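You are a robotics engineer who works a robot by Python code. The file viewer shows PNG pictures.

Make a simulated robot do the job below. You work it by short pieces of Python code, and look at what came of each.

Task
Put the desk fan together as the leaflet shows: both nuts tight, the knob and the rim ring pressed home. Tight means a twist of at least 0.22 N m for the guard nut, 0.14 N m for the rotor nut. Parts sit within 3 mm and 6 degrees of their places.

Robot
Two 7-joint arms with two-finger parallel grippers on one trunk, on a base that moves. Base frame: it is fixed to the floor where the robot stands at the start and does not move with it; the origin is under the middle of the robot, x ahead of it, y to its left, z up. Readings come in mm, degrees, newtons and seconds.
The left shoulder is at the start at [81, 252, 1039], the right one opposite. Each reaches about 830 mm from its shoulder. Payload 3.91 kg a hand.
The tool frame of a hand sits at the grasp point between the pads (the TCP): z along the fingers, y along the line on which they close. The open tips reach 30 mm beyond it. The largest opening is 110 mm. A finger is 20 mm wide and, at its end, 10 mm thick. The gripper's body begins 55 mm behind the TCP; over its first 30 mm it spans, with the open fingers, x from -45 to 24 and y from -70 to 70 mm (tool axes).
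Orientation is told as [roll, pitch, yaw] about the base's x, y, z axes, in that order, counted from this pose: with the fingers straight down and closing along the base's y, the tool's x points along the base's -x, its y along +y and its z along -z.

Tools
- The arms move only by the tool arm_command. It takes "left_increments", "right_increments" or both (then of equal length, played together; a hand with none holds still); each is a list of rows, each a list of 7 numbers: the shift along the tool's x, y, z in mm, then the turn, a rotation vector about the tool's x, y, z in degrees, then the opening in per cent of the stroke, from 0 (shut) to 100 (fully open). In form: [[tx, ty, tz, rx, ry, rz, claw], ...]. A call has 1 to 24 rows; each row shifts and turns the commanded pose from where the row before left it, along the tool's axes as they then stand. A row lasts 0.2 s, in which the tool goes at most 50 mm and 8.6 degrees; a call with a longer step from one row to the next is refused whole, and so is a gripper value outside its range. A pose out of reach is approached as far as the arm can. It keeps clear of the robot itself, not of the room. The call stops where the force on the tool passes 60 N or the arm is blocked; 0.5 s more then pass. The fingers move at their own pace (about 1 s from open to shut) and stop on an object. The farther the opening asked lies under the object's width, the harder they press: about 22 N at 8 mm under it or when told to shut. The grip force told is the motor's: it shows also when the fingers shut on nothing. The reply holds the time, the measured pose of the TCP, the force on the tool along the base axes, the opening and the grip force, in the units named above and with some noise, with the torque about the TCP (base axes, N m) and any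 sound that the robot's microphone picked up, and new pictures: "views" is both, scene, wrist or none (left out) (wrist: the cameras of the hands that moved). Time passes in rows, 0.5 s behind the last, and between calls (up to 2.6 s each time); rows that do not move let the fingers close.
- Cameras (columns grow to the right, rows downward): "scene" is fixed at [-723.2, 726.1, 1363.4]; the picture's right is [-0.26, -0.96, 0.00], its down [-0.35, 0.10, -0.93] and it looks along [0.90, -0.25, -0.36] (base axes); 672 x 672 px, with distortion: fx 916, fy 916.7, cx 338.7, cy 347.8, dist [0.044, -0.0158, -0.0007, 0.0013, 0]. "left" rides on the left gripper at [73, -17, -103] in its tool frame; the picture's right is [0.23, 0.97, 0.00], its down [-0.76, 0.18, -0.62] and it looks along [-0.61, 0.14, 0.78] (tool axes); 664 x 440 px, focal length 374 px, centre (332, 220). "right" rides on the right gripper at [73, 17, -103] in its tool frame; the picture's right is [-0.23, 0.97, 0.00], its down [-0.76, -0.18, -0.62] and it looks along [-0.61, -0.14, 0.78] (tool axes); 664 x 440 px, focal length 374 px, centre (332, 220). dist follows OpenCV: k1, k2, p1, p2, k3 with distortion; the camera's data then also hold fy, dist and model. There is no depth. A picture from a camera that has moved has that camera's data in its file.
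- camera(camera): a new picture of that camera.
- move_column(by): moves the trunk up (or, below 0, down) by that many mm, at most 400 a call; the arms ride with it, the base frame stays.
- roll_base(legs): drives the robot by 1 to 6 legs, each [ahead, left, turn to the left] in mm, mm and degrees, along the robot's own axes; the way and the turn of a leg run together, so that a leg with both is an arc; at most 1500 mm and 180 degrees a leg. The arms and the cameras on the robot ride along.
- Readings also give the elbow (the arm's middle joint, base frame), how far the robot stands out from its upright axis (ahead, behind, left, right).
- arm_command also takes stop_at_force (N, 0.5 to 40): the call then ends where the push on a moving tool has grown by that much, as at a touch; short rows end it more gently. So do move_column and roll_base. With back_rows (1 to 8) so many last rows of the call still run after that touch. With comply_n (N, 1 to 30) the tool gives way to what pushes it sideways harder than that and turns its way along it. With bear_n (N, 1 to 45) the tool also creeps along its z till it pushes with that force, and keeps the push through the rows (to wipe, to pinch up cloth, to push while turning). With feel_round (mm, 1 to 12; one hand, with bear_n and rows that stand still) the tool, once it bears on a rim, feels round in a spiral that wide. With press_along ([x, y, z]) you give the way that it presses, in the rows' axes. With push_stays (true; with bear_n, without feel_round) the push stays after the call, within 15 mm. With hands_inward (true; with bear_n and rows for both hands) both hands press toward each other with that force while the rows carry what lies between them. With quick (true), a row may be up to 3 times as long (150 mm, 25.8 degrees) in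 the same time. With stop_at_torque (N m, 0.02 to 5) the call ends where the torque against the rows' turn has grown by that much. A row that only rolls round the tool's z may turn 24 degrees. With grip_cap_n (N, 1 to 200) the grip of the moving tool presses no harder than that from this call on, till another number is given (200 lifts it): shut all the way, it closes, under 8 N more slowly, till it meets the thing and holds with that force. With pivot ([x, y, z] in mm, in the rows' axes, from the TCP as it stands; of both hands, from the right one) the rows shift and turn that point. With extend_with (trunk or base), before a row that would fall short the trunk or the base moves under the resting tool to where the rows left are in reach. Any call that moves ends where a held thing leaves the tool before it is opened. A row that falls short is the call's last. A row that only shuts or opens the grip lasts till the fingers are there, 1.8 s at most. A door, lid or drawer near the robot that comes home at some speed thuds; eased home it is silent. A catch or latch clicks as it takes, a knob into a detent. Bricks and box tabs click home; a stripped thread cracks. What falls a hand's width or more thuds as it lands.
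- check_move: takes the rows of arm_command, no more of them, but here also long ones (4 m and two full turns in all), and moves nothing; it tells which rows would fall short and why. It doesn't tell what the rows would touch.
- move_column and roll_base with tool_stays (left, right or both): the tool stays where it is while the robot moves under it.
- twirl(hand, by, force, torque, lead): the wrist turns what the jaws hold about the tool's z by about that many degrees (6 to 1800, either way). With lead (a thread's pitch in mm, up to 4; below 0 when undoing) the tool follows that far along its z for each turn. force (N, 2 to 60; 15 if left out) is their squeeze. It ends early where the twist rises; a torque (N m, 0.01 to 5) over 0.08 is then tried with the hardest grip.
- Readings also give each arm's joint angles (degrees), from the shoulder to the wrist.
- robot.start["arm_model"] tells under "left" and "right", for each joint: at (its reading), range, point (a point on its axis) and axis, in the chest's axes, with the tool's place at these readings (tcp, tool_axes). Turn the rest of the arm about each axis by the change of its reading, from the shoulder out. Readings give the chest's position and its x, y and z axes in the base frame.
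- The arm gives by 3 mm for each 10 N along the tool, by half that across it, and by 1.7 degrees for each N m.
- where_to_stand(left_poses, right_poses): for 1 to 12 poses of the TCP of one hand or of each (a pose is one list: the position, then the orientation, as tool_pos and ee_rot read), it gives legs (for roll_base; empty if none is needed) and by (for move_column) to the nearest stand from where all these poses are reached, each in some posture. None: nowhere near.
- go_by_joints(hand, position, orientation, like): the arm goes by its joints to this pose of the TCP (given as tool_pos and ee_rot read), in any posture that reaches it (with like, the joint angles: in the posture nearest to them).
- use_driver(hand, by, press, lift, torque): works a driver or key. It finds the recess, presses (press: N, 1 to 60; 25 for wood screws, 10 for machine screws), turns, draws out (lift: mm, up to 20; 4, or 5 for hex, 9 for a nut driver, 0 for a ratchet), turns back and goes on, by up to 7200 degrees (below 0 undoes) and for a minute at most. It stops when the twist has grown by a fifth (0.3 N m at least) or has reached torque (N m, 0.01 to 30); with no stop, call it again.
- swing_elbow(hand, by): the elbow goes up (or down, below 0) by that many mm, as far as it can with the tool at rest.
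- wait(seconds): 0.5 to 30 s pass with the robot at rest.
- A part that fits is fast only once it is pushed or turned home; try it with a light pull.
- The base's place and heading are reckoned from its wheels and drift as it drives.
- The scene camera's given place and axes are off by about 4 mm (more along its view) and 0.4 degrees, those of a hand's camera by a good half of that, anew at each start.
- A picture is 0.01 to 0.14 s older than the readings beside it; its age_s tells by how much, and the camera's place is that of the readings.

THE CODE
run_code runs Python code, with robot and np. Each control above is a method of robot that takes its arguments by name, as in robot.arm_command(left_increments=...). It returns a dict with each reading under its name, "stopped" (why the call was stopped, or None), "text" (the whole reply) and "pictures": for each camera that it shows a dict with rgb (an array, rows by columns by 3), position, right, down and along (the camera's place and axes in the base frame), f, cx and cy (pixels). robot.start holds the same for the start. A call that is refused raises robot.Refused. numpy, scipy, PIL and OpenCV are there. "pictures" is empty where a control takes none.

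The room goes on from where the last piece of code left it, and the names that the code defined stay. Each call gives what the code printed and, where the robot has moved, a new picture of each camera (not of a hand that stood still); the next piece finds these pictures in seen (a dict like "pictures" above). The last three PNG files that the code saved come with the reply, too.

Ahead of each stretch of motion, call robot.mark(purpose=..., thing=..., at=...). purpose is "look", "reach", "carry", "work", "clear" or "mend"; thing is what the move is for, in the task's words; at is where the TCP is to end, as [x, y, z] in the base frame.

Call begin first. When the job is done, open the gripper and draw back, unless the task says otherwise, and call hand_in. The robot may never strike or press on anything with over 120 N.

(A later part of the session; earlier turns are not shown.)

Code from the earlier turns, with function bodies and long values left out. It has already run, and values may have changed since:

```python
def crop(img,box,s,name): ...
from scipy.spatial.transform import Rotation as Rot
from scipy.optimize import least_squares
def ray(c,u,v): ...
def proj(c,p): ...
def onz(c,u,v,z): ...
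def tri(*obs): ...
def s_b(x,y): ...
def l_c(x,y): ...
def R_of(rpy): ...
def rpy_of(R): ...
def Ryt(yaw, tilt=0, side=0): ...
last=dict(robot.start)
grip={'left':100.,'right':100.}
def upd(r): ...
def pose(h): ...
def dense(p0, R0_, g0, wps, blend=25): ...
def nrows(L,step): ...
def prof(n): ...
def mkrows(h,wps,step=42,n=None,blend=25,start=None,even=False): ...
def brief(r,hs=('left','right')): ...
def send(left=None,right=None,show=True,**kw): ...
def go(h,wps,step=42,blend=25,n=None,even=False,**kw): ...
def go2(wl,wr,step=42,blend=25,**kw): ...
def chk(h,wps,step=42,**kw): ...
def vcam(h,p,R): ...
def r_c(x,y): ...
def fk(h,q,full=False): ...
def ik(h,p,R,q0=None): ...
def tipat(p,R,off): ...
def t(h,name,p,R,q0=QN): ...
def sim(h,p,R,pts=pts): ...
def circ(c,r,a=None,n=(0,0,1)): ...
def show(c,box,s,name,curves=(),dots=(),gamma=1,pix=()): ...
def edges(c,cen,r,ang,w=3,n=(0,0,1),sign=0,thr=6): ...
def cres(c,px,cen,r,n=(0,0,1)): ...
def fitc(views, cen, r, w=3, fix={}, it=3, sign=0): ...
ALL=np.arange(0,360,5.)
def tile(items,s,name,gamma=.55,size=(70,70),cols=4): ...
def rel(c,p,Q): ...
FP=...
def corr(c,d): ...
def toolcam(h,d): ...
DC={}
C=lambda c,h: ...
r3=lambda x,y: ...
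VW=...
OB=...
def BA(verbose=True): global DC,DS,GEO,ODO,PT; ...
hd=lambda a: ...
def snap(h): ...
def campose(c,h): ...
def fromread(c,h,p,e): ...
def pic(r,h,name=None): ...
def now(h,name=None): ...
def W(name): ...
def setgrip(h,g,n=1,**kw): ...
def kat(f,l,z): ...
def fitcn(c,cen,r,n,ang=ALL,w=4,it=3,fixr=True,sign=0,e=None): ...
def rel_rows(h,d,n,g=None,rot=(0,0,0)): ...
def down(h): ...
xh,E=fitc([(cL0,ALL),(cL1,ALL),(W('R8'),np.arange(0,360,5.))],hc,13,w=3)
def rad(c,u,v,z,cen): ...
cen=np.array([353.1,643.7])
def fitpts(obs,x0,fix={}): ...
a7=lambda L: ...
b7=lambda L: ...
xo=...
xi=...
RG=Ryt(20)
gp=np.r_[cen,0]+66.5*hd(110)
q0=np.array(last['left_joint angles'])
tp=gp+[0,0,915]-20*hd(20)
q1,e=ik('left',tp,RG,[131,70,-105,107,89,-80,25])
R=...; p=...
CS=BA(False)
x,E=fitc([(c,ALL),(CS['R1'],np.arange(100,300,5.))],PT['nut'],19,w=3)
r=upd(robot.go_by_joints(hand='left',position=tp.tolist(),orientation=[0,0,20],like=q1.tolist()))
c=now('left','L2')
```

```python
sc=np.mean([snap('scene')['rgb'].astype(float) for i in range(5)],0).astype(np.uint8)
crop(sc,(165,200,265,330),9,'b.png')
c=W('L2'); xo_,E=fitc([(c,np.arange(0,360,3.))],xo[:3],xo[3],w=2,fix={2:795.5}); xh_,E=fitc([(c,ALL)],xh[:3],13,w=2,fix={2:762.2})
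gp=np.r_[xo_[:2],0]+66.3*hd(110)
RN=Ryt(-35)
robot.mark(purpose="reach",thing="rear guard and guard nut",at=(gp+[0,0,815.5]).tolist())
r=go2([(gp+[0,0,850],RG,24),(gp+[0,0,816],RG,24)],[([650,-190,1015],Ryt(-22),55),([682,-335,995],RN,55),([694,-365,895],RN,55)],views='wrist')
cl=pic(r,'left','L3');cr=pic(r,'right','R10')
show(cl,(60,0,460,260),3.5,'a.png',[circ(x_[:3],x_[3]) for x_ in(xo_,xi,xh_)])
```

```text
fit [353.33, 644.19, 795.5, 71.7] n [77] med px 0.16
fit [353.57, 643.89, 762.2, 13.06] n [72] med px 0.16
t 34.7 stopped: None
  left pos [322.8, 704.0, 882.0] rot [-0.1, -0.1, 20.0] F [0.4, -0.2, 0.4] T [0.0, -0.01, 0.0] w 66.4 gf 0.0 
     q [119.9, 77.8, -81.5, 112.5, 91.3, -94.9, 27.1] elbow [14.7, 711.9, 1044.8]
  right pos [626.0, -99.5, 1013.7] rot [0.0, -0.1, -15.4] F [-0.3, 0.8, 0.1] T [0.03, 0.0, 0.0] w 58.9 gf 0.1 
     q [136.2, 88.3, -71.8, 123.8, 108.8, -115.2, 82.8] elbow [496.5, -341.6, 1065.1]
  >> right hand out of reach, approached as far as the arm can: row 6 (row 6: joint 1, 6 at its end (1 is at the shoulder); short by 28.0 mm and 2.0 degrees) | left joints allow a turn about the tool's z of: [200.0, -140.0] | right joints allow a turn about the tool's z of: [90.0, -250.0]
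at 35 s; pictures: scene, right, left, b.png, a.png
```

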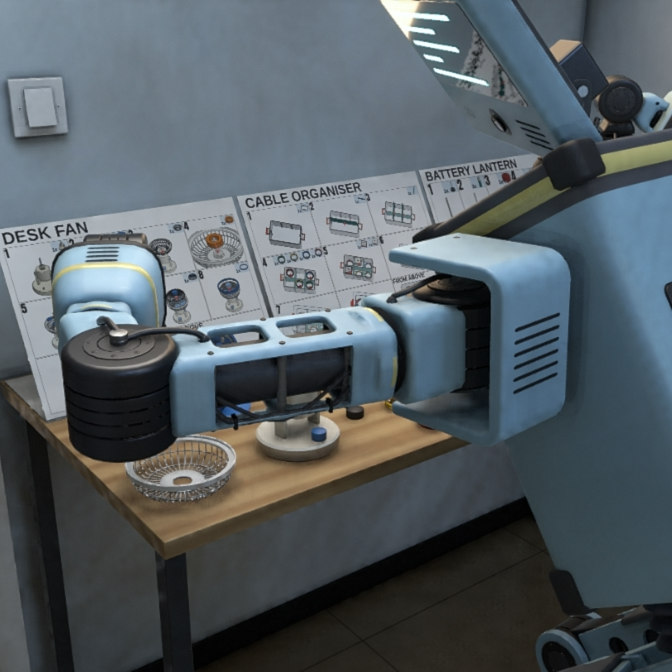

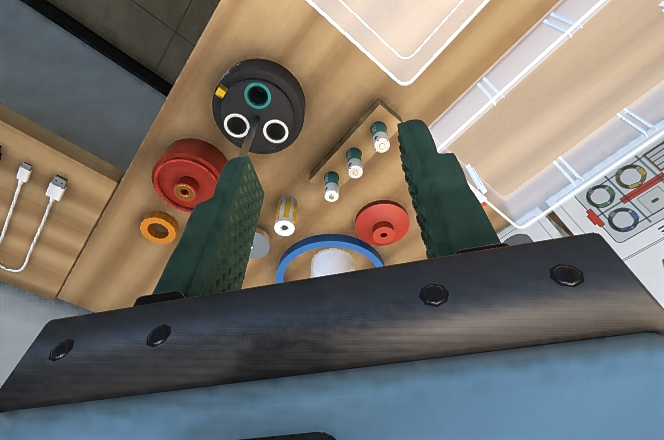

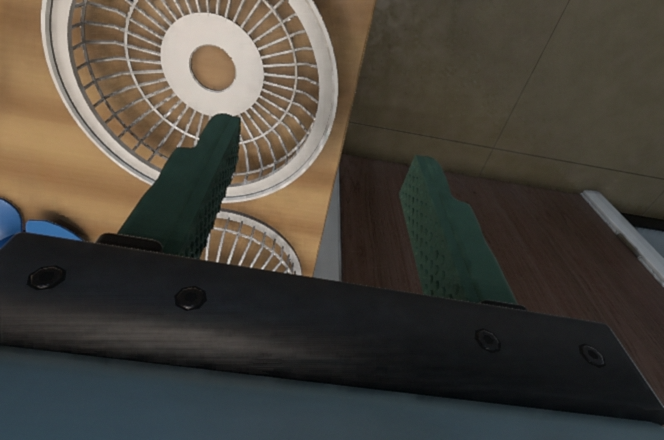

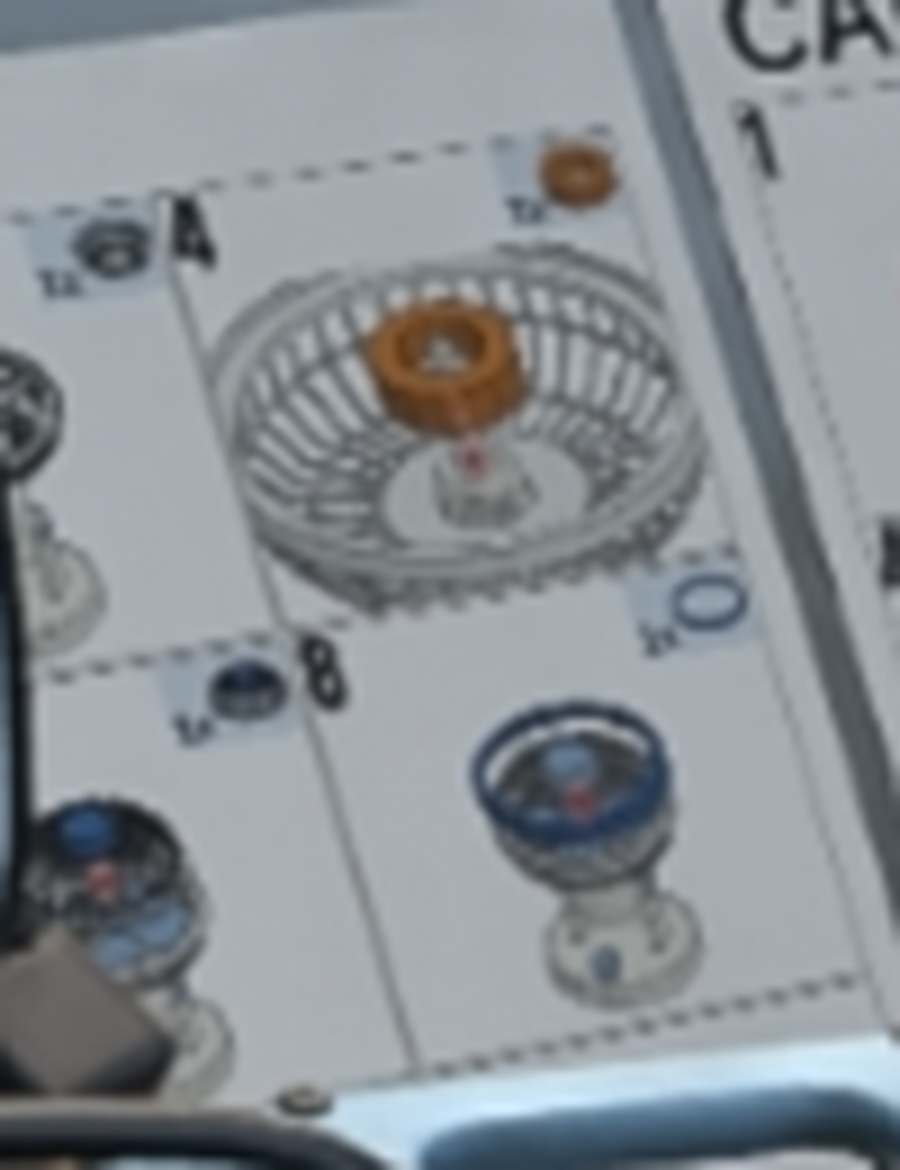

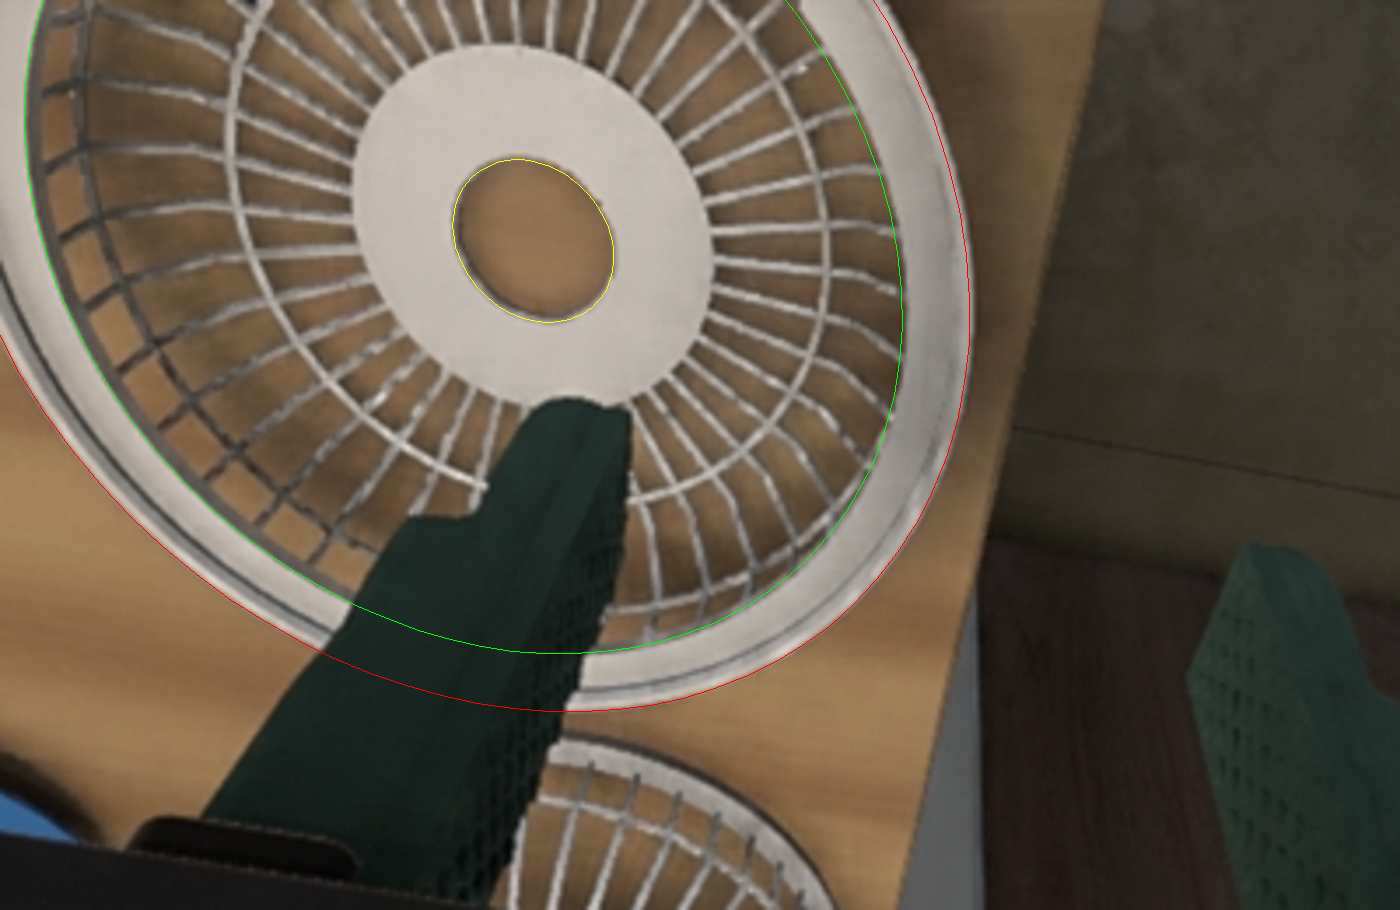

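```python
OB['nut']['R10']=(158,228.5);OB['red']['R10']=(184,191.5);OB['led']['R10']=(284.5,229);OB['teal']['R10']=(257.5,95);OB['white']['R10']=(276,131.5)
OB['bat1']['R10']=(380.5,145.5);OB['bat2']['R10']=(355,171.5);OB['bat3']['R10']=(331.5,196.5)
CS=BA(False); print({k:PT[k] for k in('nut','rod','red','grey')})
xn,E=fitc([(W('R9'),ALL),(W('R10'),ALL),(CS['R1'],np.arange(100,300,5.))],PT['nut'],20,w=3)
grip['left']=60;grip['right']=54
wr=[([675,-200,1005],Ryt(-24,16),55),([700,-330,975],Ryt(-35,12),55),([698,-368,890],RN,55)]
chk('right',wr)
```

```text
{'nut': array([ 716.7, -389.5,  768.3]), 'rod': array([ 648.7, -186.5,  929.1]), 'red': array([ 676.1, -294.9,  804.9]), 'grey': array([ 788.1, -299.3,  775.9])}
fit [719.23, -392.78, 767.9, 21.17] n [72, 72, 35] med px 0.32
11 rows: every row is in reach
at 35 s; pictures: scene
```

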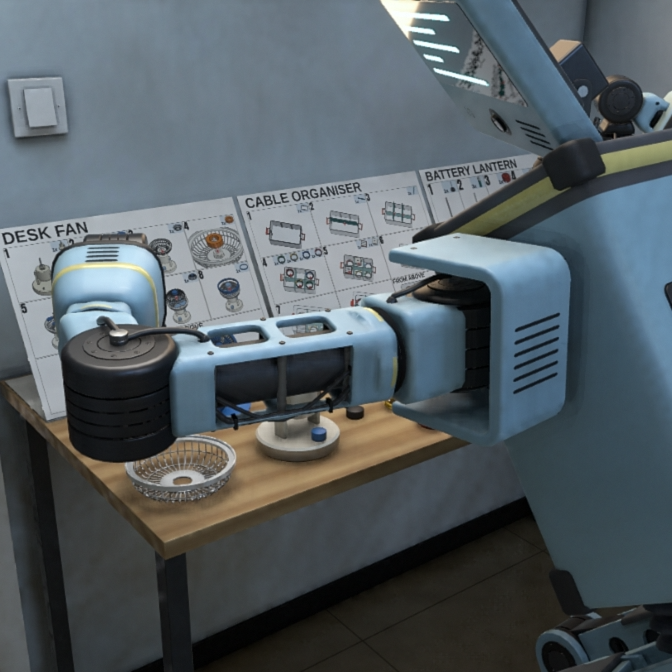

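```python
wr=[([675,-200,1005],Ryt(-24,16),55),([700,-330,975],Ryt(-35,12),55),([703,-378,885],RN,55)]
r=go2([(gp+[0,0,848],RG,24),(gp+[0,0,816.5],RG,24)],wr,views='wrist')
cl=pic(r,'left','L4');cr=pic(r,'right','R11')
show(cl,(60,0,460,260),3.5,'a.png',[circ(x_[:3],x_[3]) for x_ in(xo_,xi,xh_)])
show(cr,(200,40,480,240),4.5,'b.png',[circ(xn[:3],xn[3])]); print(gp)
```

```text
t 37.2 stopped: None
  left pos [330.1, 703.9, 817.4] rot [-0.1, -0.1, 20.0] F [0.8, 0.2, 0.0] T [0.01, -0.01, 0.03] w 26.7 gf 0.0 
     q [111.7, 76.4, -83.5, 110.9, 85.8, -86.5, 26.8] elbow [19.2, 710.3, 1028.3]
  right pos [701.3, -373.2, 884.3] rot [0.0, 0.1, -35.0] F [1.0, 0.3, 0.5] T [-0.04, -0.03, -0.01] w 60.0 gf 0.1 
     q [125.5, 108.1, -86.4, 88.3, 89.2, -95.8, 42.9] elbow [394.6, -386.1, 1043.7]
  >> left joints allow a turn about the tool's z of: [190.0, -140.0] | right joints allow a turn about the tool's z of: [130.0, -210.0]
[330.7 706.5   0. ]
at 37 s; pictures: scene, right, left, a.png, b.png
```

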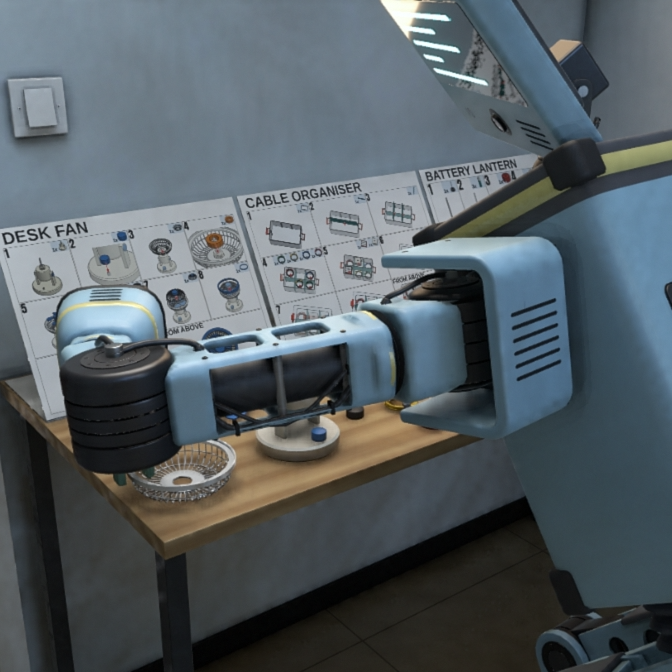

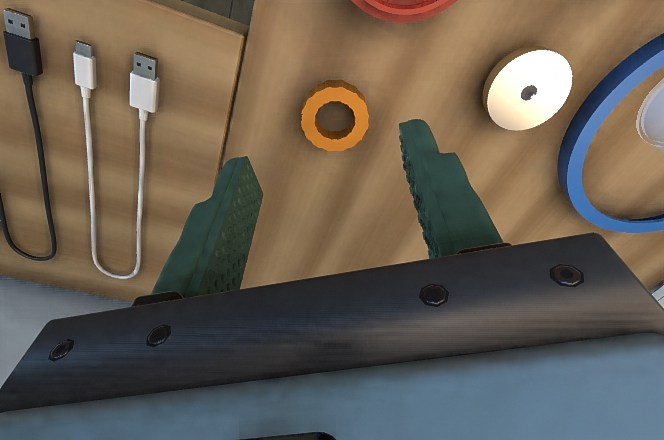

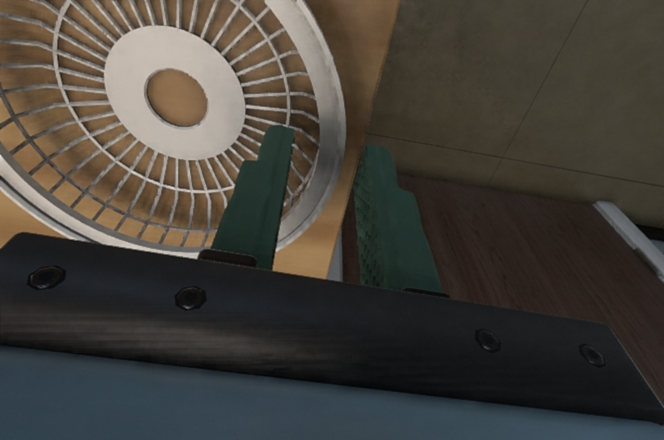

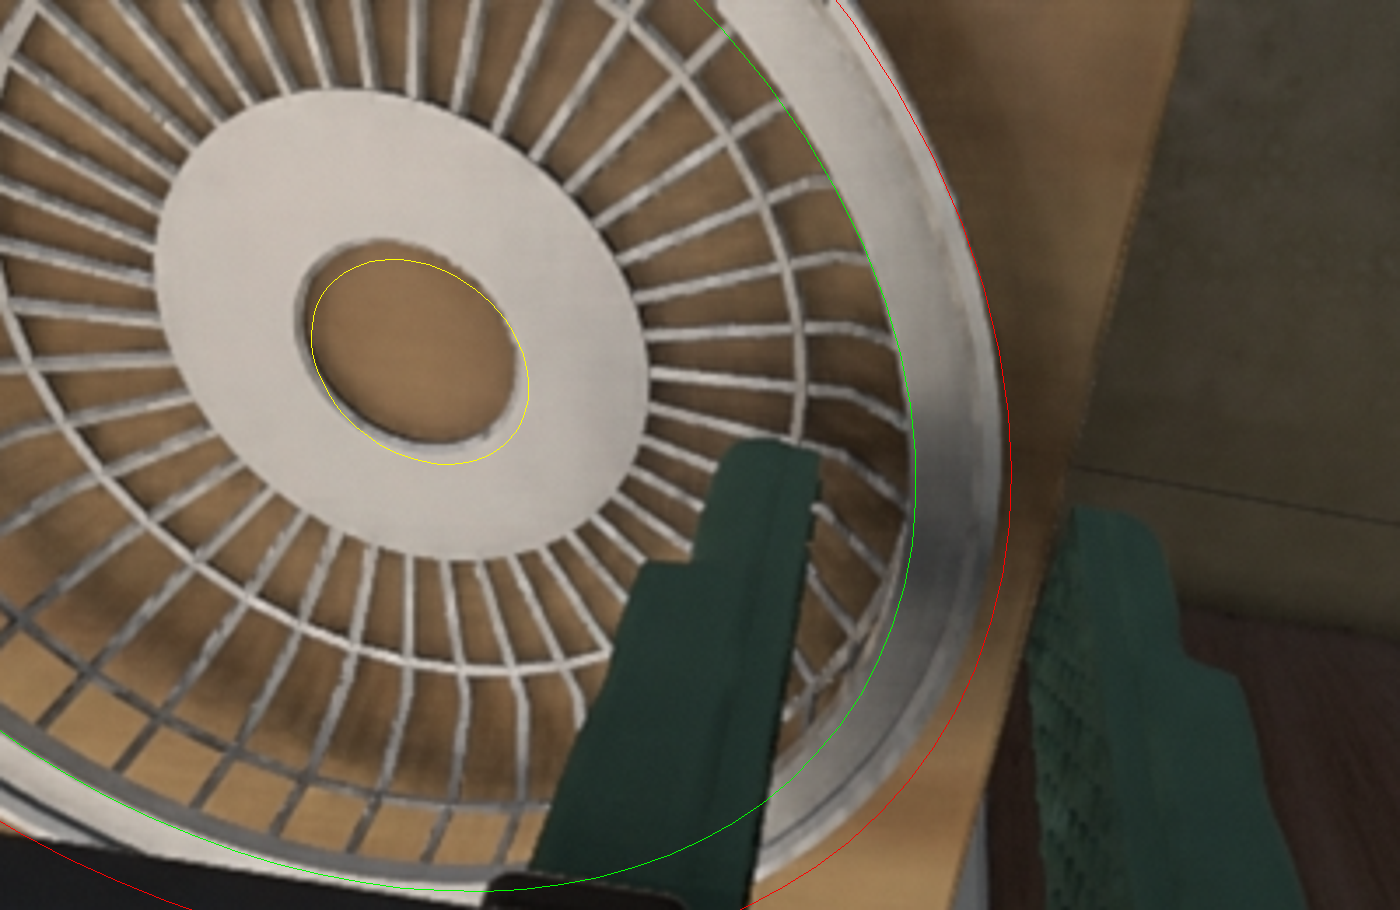

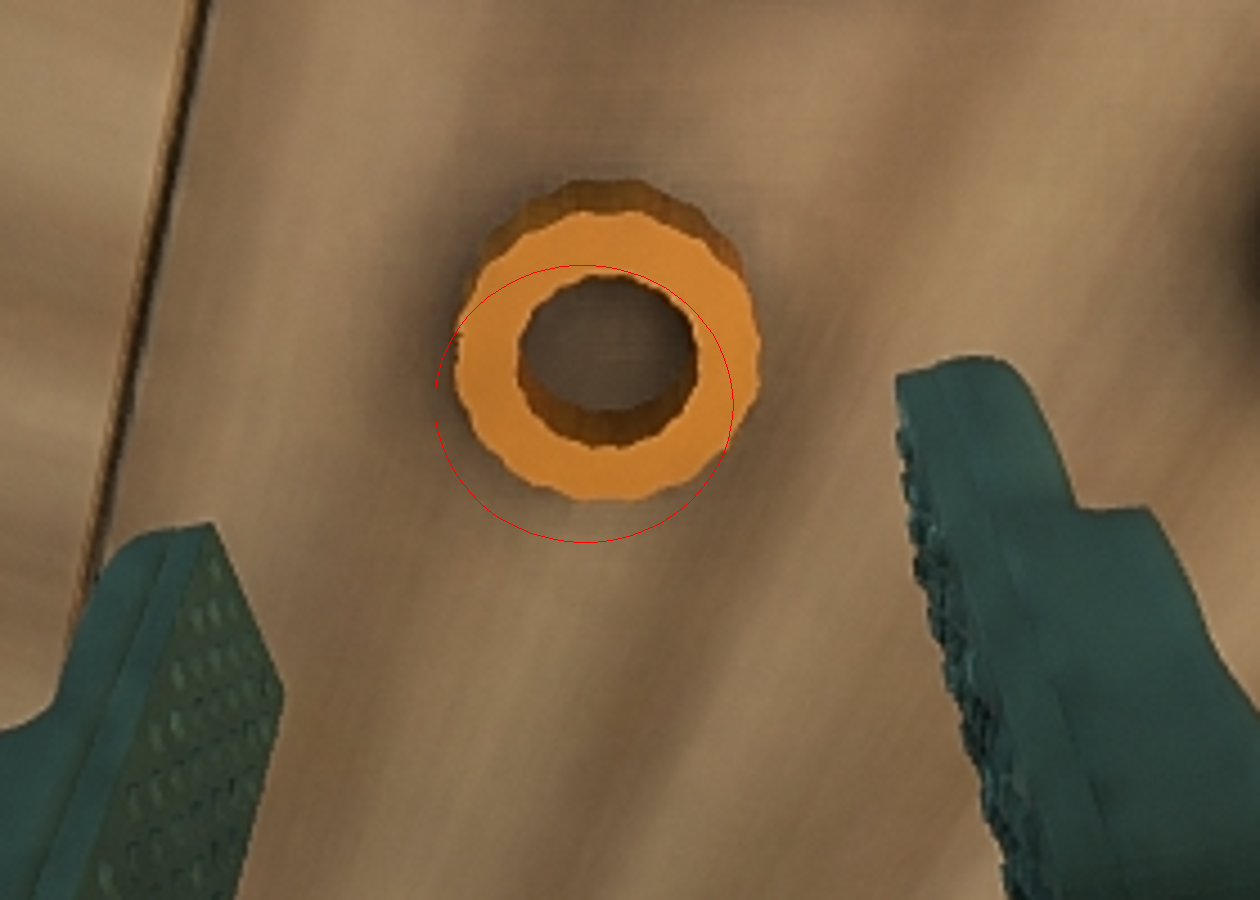

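```python
def settle(t=0.5,hs=('left','right')):
    r=upd(robot.wait(seconds=t)); brief(r,hs); return r
r=settle()
cl=now('left','L4');cr=now('right','R11')
for k in('L2','L3','L4'):
    x,E=fitc([(W(k),ALL)],xh_[:3],13,w=6,fix={2:762.2}); OB['hole'][k]=tuple(proj(W(k),x[:3])[0])
    x,E=fitc([(W(k),ALL)],x[:3]+[0,0,1],29,w=4,fix={3:29.2})
x,E=fitc([(cr,ALL)],onz(cr,334.5,119.5,774),21,w=3,fix={2:774}); OB['nut']['R11']=tuple(proj(cr,x[:3])[0])
OB['grey']['R11']=(529,92.5)
show(cl,(60,0,460,260),3.5,'a.png',[circ(x_[:3],x_[3]) for x_ in(xo_,xi,xh_)])
CS=BA(); 
```

```text
t 37.7 stopped: None
  left pos [330.1, 703.9, 817.4] rot [-0.1, -0.1, 20.0] F [-0.2, -0.8, 0.4] T [-0.02, 0.01, -0.02] w 26.7 gf 0.1 
     q [111.7, 76.4, -83.5, 110.9, 85.8, -86.5, 26.8] elbow [19.2, 710.3, 1028.3]
  right pos [701.5, -372.8, 884.7] rot [-0.1, -0.1, -35.0] F [0.4, 0.2, -0.3] T [0.01, 0.0, 0.01] w 60.0 gf 0.0 
     q [125.5, 108.1, -86.3, 88.5, 89.1, -95.8, 43.0] elbow [394.6, -386.1, 1043.7]
fit [352.55, 643.97, 762.2, 13.0] n [72] med px 0.16
fit [353.13, 644.13, 761.64, 29.2] n [72] med px 0.11
fit [352.01, 643.8, 762.2, 13.03] n [72] med px 0.19
fit [352.36, 644.07, 761.89, 29.2] n [67] med px 0.14
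fit [351.9, 641.95, 762.2, 12.79] n [67] med px 0.14
fit [352.21, 641.99, 762.75, 29.2] n [72] med px 0.11
fit [715.19, -383.55, 774.0, 20.65] n [72] med px 0.32
L [3.66, -1.07, -0.43, 0.25, 0.33, -0.08] R [1.77, -1.53, -5.38, 0.31, -0.04, 0.15] S [-2.26, -0.13, 1.0, -0.19, -0.15, 0.25] odo [-0.71, -2.8, 0.75] geo [-0.25, 1.69, 1.03, -1.0]
sd [0.32, 0.64, 0.5, 0.11, 0.09, 0.07, 0.17, 0.6, 0.39, 0.06, 0.05, 0.04, 3.25, 3.32, 3.02, 0.14, 0.14, 0.16, 0.37, 0.53, 0.05, 0.08, 0.49, 0.16, 0.67]
knob [553.1 379.4 772.8] {'S0': 0.3, 'L0': 0.5, 'R3': 0.3, 'R4': 1.2, 'R5': 0.9}
black [491.  367.5 772.2] {'S0': 0.4, 'L0': 0.6, 'R3': 0.8, 'R7b': 0.7, 'R5': 0.4}
pin [387.  448.5 790. ] {'S0': 0.4, 'L0': 0.6, 'R3': 1.0, 'R7b': 0.3}
rotor [565.3 567.5 786.7] {'S0': 0.9, 'L0': 0.6, 'R3': 0.2, 'R4': 0.3, 'L1': 0.4}
shaft [424.6 471.7 910.9] {'S0': 0.3, 'L0': 0.2}
cap [506.5 711.9 806.6] {'S0': 0.6, 'L0': 0.3, 'L1': 0.2}
hole [352.1 642.6 761.8] {'S0': 0.5, 'L0': 0.2, 'L1': 1.0, 'L2': 2.0, 'L3': 1.8, 'L4': 1.9}
gplug [557.2 322.4 774.3] {'R0': 0.8, 'R3': 0.7, 'R4': 0.8, 'R5': 0.5}
gplug2 [590.6 334.7 773.6] {'R3': 0.2, 'R4': 0.3, 'R5': 0.2}
yplug1 [508.6 308.8 774.8] {'R0': 0.0, 'R3': 0.0}
yplug2 [530.8 282.9 774.2] {'R0': 0.1, 'R3': 0.1}
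bplug [628.2 445.2 774.9] {'R3': 0.3, 'R4': 0.1, 'L0': 0.3, 'R5': 0.2}
led [ 763.4 -230.3  807.3] {'R1': 0.7, 'R2': 0.5, 'R10': 2.0}
red [ 675.6 -293.9  805.9] {'R1': 0.3, 'R2': 1.1, 'R9': 1.3, 'R10': 1.0}
grey [ 784.7 -295.3  779.8] {'R1': 1.7, 'R2': 0.7, 'R9': 0.9, 'R11': 0.4}
bat1 [720.4 -97.8 811.1] {'R0': 1.0, 'R2': 0.6, 'R10': 0.5}
bat2 [ 733.1 -130.4  813. ] {'R0': 0.4, 'R2': 0.3, 'R10': 0.4}
bat3 [ 747.3 -163.8  812.5] {'R0': 0.6, 'R2': 1.0, 'R10': 1.3}
teal [ 631.7 -174.2  797.9] {'R0': 0.8, 'R2': 0.8, 'R9': 1.7, 'R10': 0.4}
white [ 667.7 -178.8  798.4] {'R0': 0.8, 'R2': 1.0, 'R9': 1.4, 'R10': 0.6}
corner [ 649.9 -389.9  756.4] {'R0': 0.5, 'R1': 0.6, 'R2': 0.4}
usb [470.  184.4 787.7] {'R0': 0.0, 'S0': 0.1}
nut [ 715.1 -384.   773.1] {'R9': 0.8, 'R2': 1.0, 'R10': 0.9, 'R11': 0.7}
rod [ 648.5 -185.8  929.7] {'R9': 2.6, 'R2': 1.7, 'R1': 0.6}
at 38 s; pictures: scene, a.png
```

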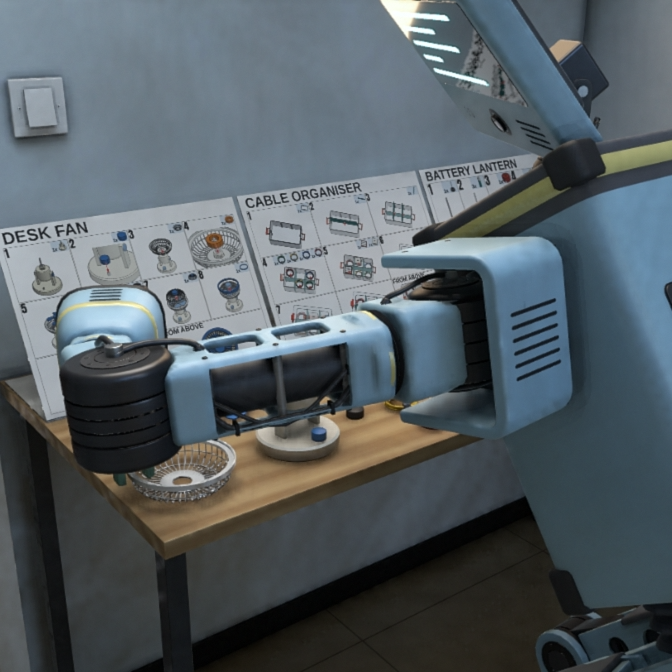

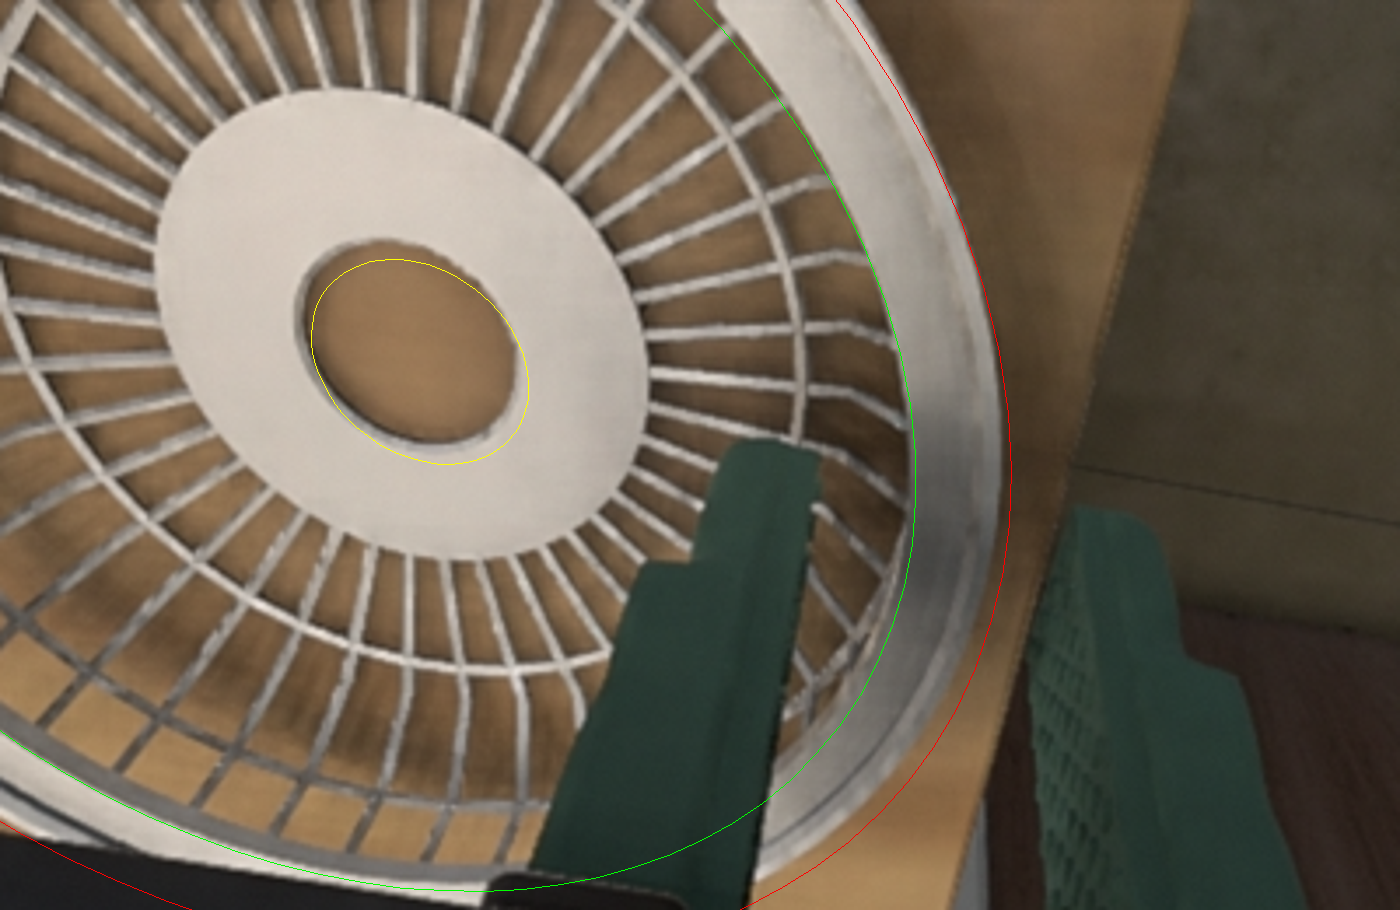

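```python
cr=W('R11'); xn,E=fitc([(cr,ALL)],onz(cr,334.5,119.5,773.3),21,w=3,fix={2:773.3})
ng=np.r_[xn[:2],794.0]
rr=mkrows('right',[(ng+[0,0,35],RN,52),(ng,RN,52)],step=18,blend=15)
n=len(rr); ll=rel_rows('left',0.6*hd(110)+[0,0,-1.6],2)+[[0,0,0,0,0,0,0.]]*(n-2)
robot.mark(purpose="reach",thing="rear guard and guard nut",at=ng.tolist())
r=send(left=ll,right=rr,views='wrist')
cl=pic(r,'left','L5');cr=pic(r,'right','R12')
xn2,E=fitc([(cr,ALL)],xn[:3],xn[3],w=5,fix={3:xn[3]}); print('nut in tool',cr['tR'].T@(xn2[:3]-cr['tp']))
show(cr,(220,70,440,250),5,'b.png',[circ(xn2[:3],xn2[3]),circ(xn2[:3]-[0,0,12],xn2[3])])
gc,gn,E=fitcn(cl,[352.2,642,762.8],29.2,(0,0,1)); print('guard plate in tool',cl['tR'].T@(gc-cl['tp']))
show(cl,(0,0,460,260),3,'a.png',[circ(gc,29.2,n=gn),circ(gc+33*gn,71.5,n=gn),circ(gc+29.4*gn,62,n=gn)])
```

```text
fit [715.4, -383.81, 773.3, 20.74] n [72] med px 0.31
t 39.4 stopped: None
  left pos [329.8, 705.6, 815.2] rot [-0.2, 0.0, 20.0] F [-1.0, 0.9, 0.7] T [-0.1, -0.05, 0.0] w 9.4 gf 21.8 
     q [110.4, 76.5, -81.2, 110.9, 86.0, -87.3, 26.5] elbow [19.3, 711.7, 1023.7]
  right pos [715.6, -387.8, 794.8] rot [-0.2, 0.0, -35.0] F [-0.8, 0.2, 1.0] T [-0.01, 0.03, 0.01] w 57.7 gf 0.0 
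     q [122.0, 104.9, -99.1, 82.0, 91.8, -79.8, 39.6] elbow [412.3, -382.0, 1035.4]
  >> left joints allow a turn about the tool's z of: [190.0, -140.0] | right joints allow a turn about the tool's z of: [130.0, -210.0]
fit [714.65, -385.61, 774.76, 20.74] n [71] med px 0.5
nut in tool [ 2.   1.3 20. ]
cen [351.9, 642.87, 762.21] n [-0.003, -0.002, 1.0] tilt 0.2 med 0.09 72
guard plate in tool [  0.7 -66.3  53.2]
at 39 s; pictures: scene, right, left, b.png, a.png
```

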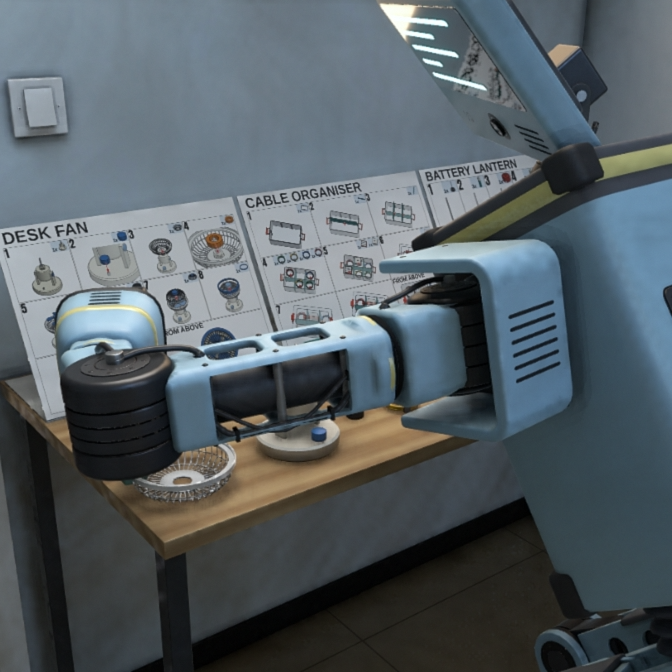

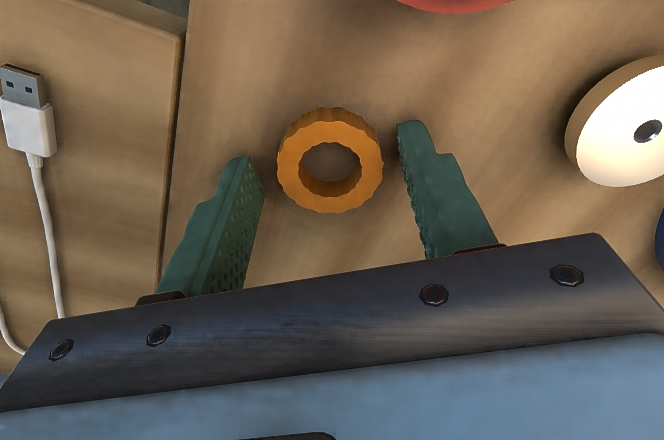

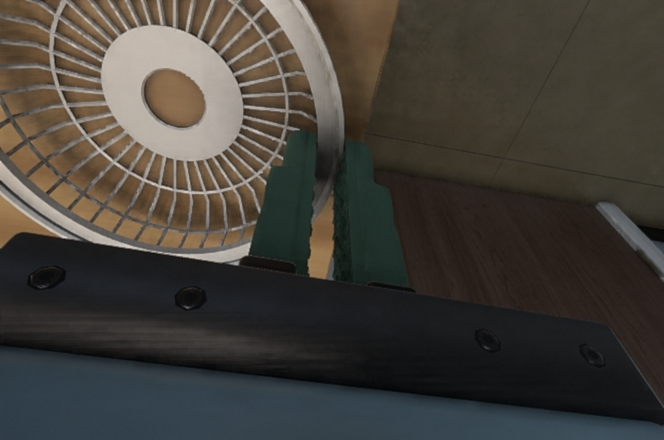

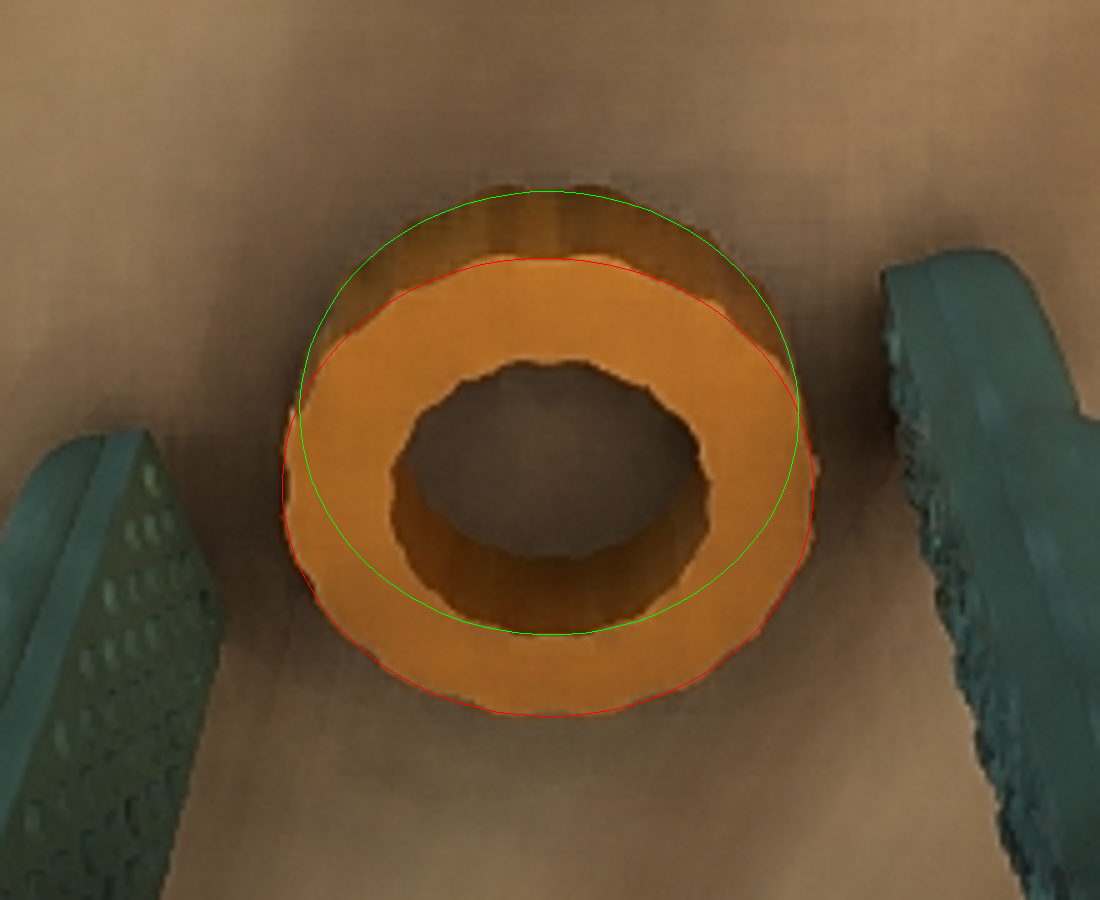

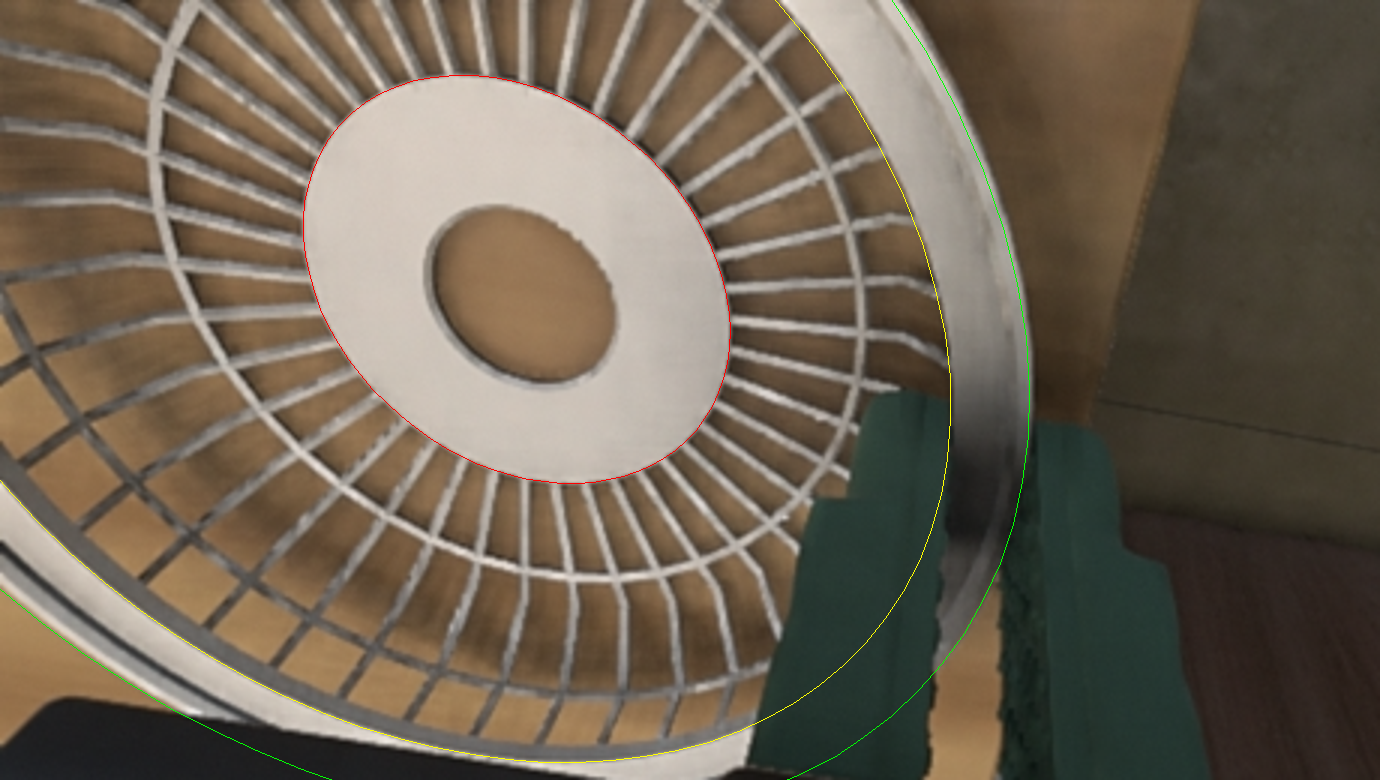

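```python
robot.mark(purpose="reach",thing="guard nut",at=list(last['right_tool_pos']))
r=setgrip('right',0,views='wrist'); cr=pic(r,'right','R13')
OB['nut']['R12']=tuple(proj(W('R12'),xn2[:3])[0]); OB['grey']['R12']=(648,131)
FP['left']+=[((10,-13.35),(294.0,130.0)),((10,13.35),(367.0,144.3))]
def BA(verbose=True):
    global DC,PT,GEO,DS,ODO,OFFV
    names=list(OB); X0=np.array([tri(*[(VW[v][0],*u) for v,u in OB[n].items()])[0] for n in names])
    used=[v for v in VW if VW[v][1]!='scene' and any(v in o for o in OB.values())]; nv=len(used)
    def cams(x):
        D={'left':x[0:6],'right':x[6:12],'scene':x[12:18]}; od=x[18:21]; Rz=Rot.from_euler('z',od[2],degrees=True).as_matrix(); out={}
        for k in used+['S0']:
            c,h,st=VW[k]; cc=corr(c,D[h])
            if h=='scene': cc['cx']=c['cx']-.5;cc['cy']=c['cy']-.5
            else: i=used.index(k); cc['position']=cc['position']+x[25+3*i:28+3*i]
            if st==0:
                o=np.array([120,120,0]); cc.update(position=Rz@(cc['position']-o)+o+[od[0],od[1],0],right=Rz@cc['right'],down=Rz@cc['down'],along=Rz@cc['along'])
            out[k]=cc
        return D,out
    pr=np.r_[[2.2]*3,[.3]*3,[2.2]*3,[.3]*3,[4,4,6],[.4]*3,[6,6,.8],[1,.15,1,.4],[1.1]*(3*nv)]; m=len(pr)
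    def f(x):
        D,cs=cams(x); g=x[21:25]; X=x[m:].reshape(-1,3); res=[]
        for n,p in zip(names,X):
            for v,u in OB[n].items(): res.append((proj(cs[v],p)[0]-u)/0.6)
        for h in FP:
            Xf=np.array([[np.sign(a[0])*(10+g[0])+g[1],a[1]+np.sign(a[1])*g[2],30+g[3]] for a,b in FP[h]]);Y=np.array([b for a,b in FP[h]])
            res.append(((proj(toolcam(h,D[h]),Xf)-Y)/0.5).ravel())
        return np.r_[np.concatenate(res),x[:m]/pr]
    s=least_squares(f,np.r_[np.zeros(m),X0.ravel()],loss='soft_l1',f_scale=2.5,max_nfev=25)
    x=s.x; DC={'left':x[0:6],'right':x[6:12]};DS=x[12:18];ODO=x[18:21];GEO=x[21:25];PT=dict(zip(names,x[m:].reshape(-1,3))); OFFV=dict(zip(used,x[25:m].reshape(-1,3)))
    D,cs=cams(x)
    if verbose:
        print('L',x[:6].round(2).tolist(),'R',x[6:12].round(2).tolist(),'S',DS.round(2).tolist(),'odo',ODO.round(2).tolist(),'geo',GEO.round(2).tolist()); print(OFFV)
        for h in FP: print(h,toolcam(h,DC[h])['position'])
        for n in names: print(n,PT[n],max(round(float(np.linalg.norm(proj(cs[v],PT[n])[0]-u)),1) for v,u in OB[n].items()),end=' | ')
    return cs
CS=BA(); print()
cr=W('R13'); xn3,E=fitc([(cr,ALL)],xn2[:3],xn[3],w=6,fix={3:xn[3]}); print('nut in tool',cr['tR'].T@(xn3[:3]-cr['tp']))
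xni,E=fitc([(cr,ALL)],xn3[:3],12.3,w=3,fix={2:xn3[2]})
show(cr,(220,70,440,250),5,'b.png',[circ(xn3[:3],xn3[3]),circ(xn3[:3]-[0,0,12.5],xn3[3]),circ(xni[:3],xni[3])])
```

```text
t 40.5 stopped: None
  right pos [715.5, -387.9, 795.0] rot [0.4, 0.2, -35.1] F [0.6, -0.6, 0.1] T [-0.03, -0.01, -0.01] w 40.7 gf 22.4 
     q [122.1, 105.0, -99.1, 81.8, 92.3, -79.6, 39.2] elbow [412.3, -382.0, 1035.4]
  >> right joints allow a turn about the tool's z of: [130.0, -210.0]
L [2.39, -0.83, 1.7, 0.34, 0.05, -0.22] R [2.07, -0.44, -3.02, 0.14, -0.07, 0.12] S [-0.84, -0.59, 1.8, -0.15, -0.05, 0.11] odo [-0.9, -2.07, 0.75] geo [-0.36, 0.02, 0.9, -0.1]
{'L0': array([-0.6, -0.3,  0.5]), 'R0': array([ 0.3, -0.4,  0.9]), 'R1': array([ 0.1,  0.6, -0.3]), 'L1': array([1. , 0. , 0.7]), 'R2': array([ 0.4,  0.9, -0.5]), 'R3': array([0.4, 0.5, 0.3]), 'R4': array([ 0.1,  0.2, -0.9]), 'R5': array([-1.1, -0.5,  0. ]), 'R7b': array([-0.2, -0. , -1. ]), 'R9': array([ 0.5, -1. ,  1.3]), 'L2': array([-0.4, -0.8, -0.1]), 'L3': array([-0. , -0.6,  0.1]), 'R10': array([-0.6,  0.7, -0.8]), 'L4': array([ 0.1,  1.2, -0.1]), 'R11': array([-0.4, -1.2,  0.7]), 'R12': array([ 0.1,  0.8, -0.8])}
right [  74.7   19.5 -105.1]
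left [  73.1  -14.6 -101.2]
knob [554.3 381.2 772.1] 0.8 | black [491.8 369.4 771.5] 0.5 | pin [388.3 450.2 788.9] 0.4 | rotor [567.  569.6 785.3] 0.7 | shaft [425.7 472.7 910.1] 0.1 | cap [507.5 713.7 806.7] 0.5 | hole [353.1 644.  761.8] 0.3 | gplug [558.9 324.1 773.2] 0.4 | gplug2 [591.5 336.3 773.1] 0.1 | yplug1 [510.9 311.2 771.7] 0.2 | yplug2 [533.3 285.1 771.1] 0.0 | bplug [629.2 447.  774. ] 0.5 | led [ 765.4 -230.2  804.9] 1.1 | red [ 676.8 -293.4  804.8] 0.7 | grey [ 787.4 -297.   776.4] 0.8 | bat1 [721.6 -97.3 809.4] 0.9 | bat2 [ 734.3 -129.8  811.2] 0.3 | bat3 [ 748.6 -163.3  810.6] 0.7 | teal [ 632.4 -172.9  798.5] 0.5 | white [ 668.1 -177.4  799.1] 0.4 | corner [ 652.  -390.5  753.2] 0.4 | usb [471.9 185.6 785.8] 0.1 | nut [ 717.8 -387.6  768.6] 1.0 | rod [ 650.  -186.   928.6] 1.1 | 
fit [715.51, -388.05, 773.17, 20.74] n [70] med px 0.51
nut in tool [-0.2 -0.3 21.8]
fit [715.58, -387.95, 773.17, 12.48] n [72] med px 0.3
at 41 s; pictures: scene, right, b.png
```

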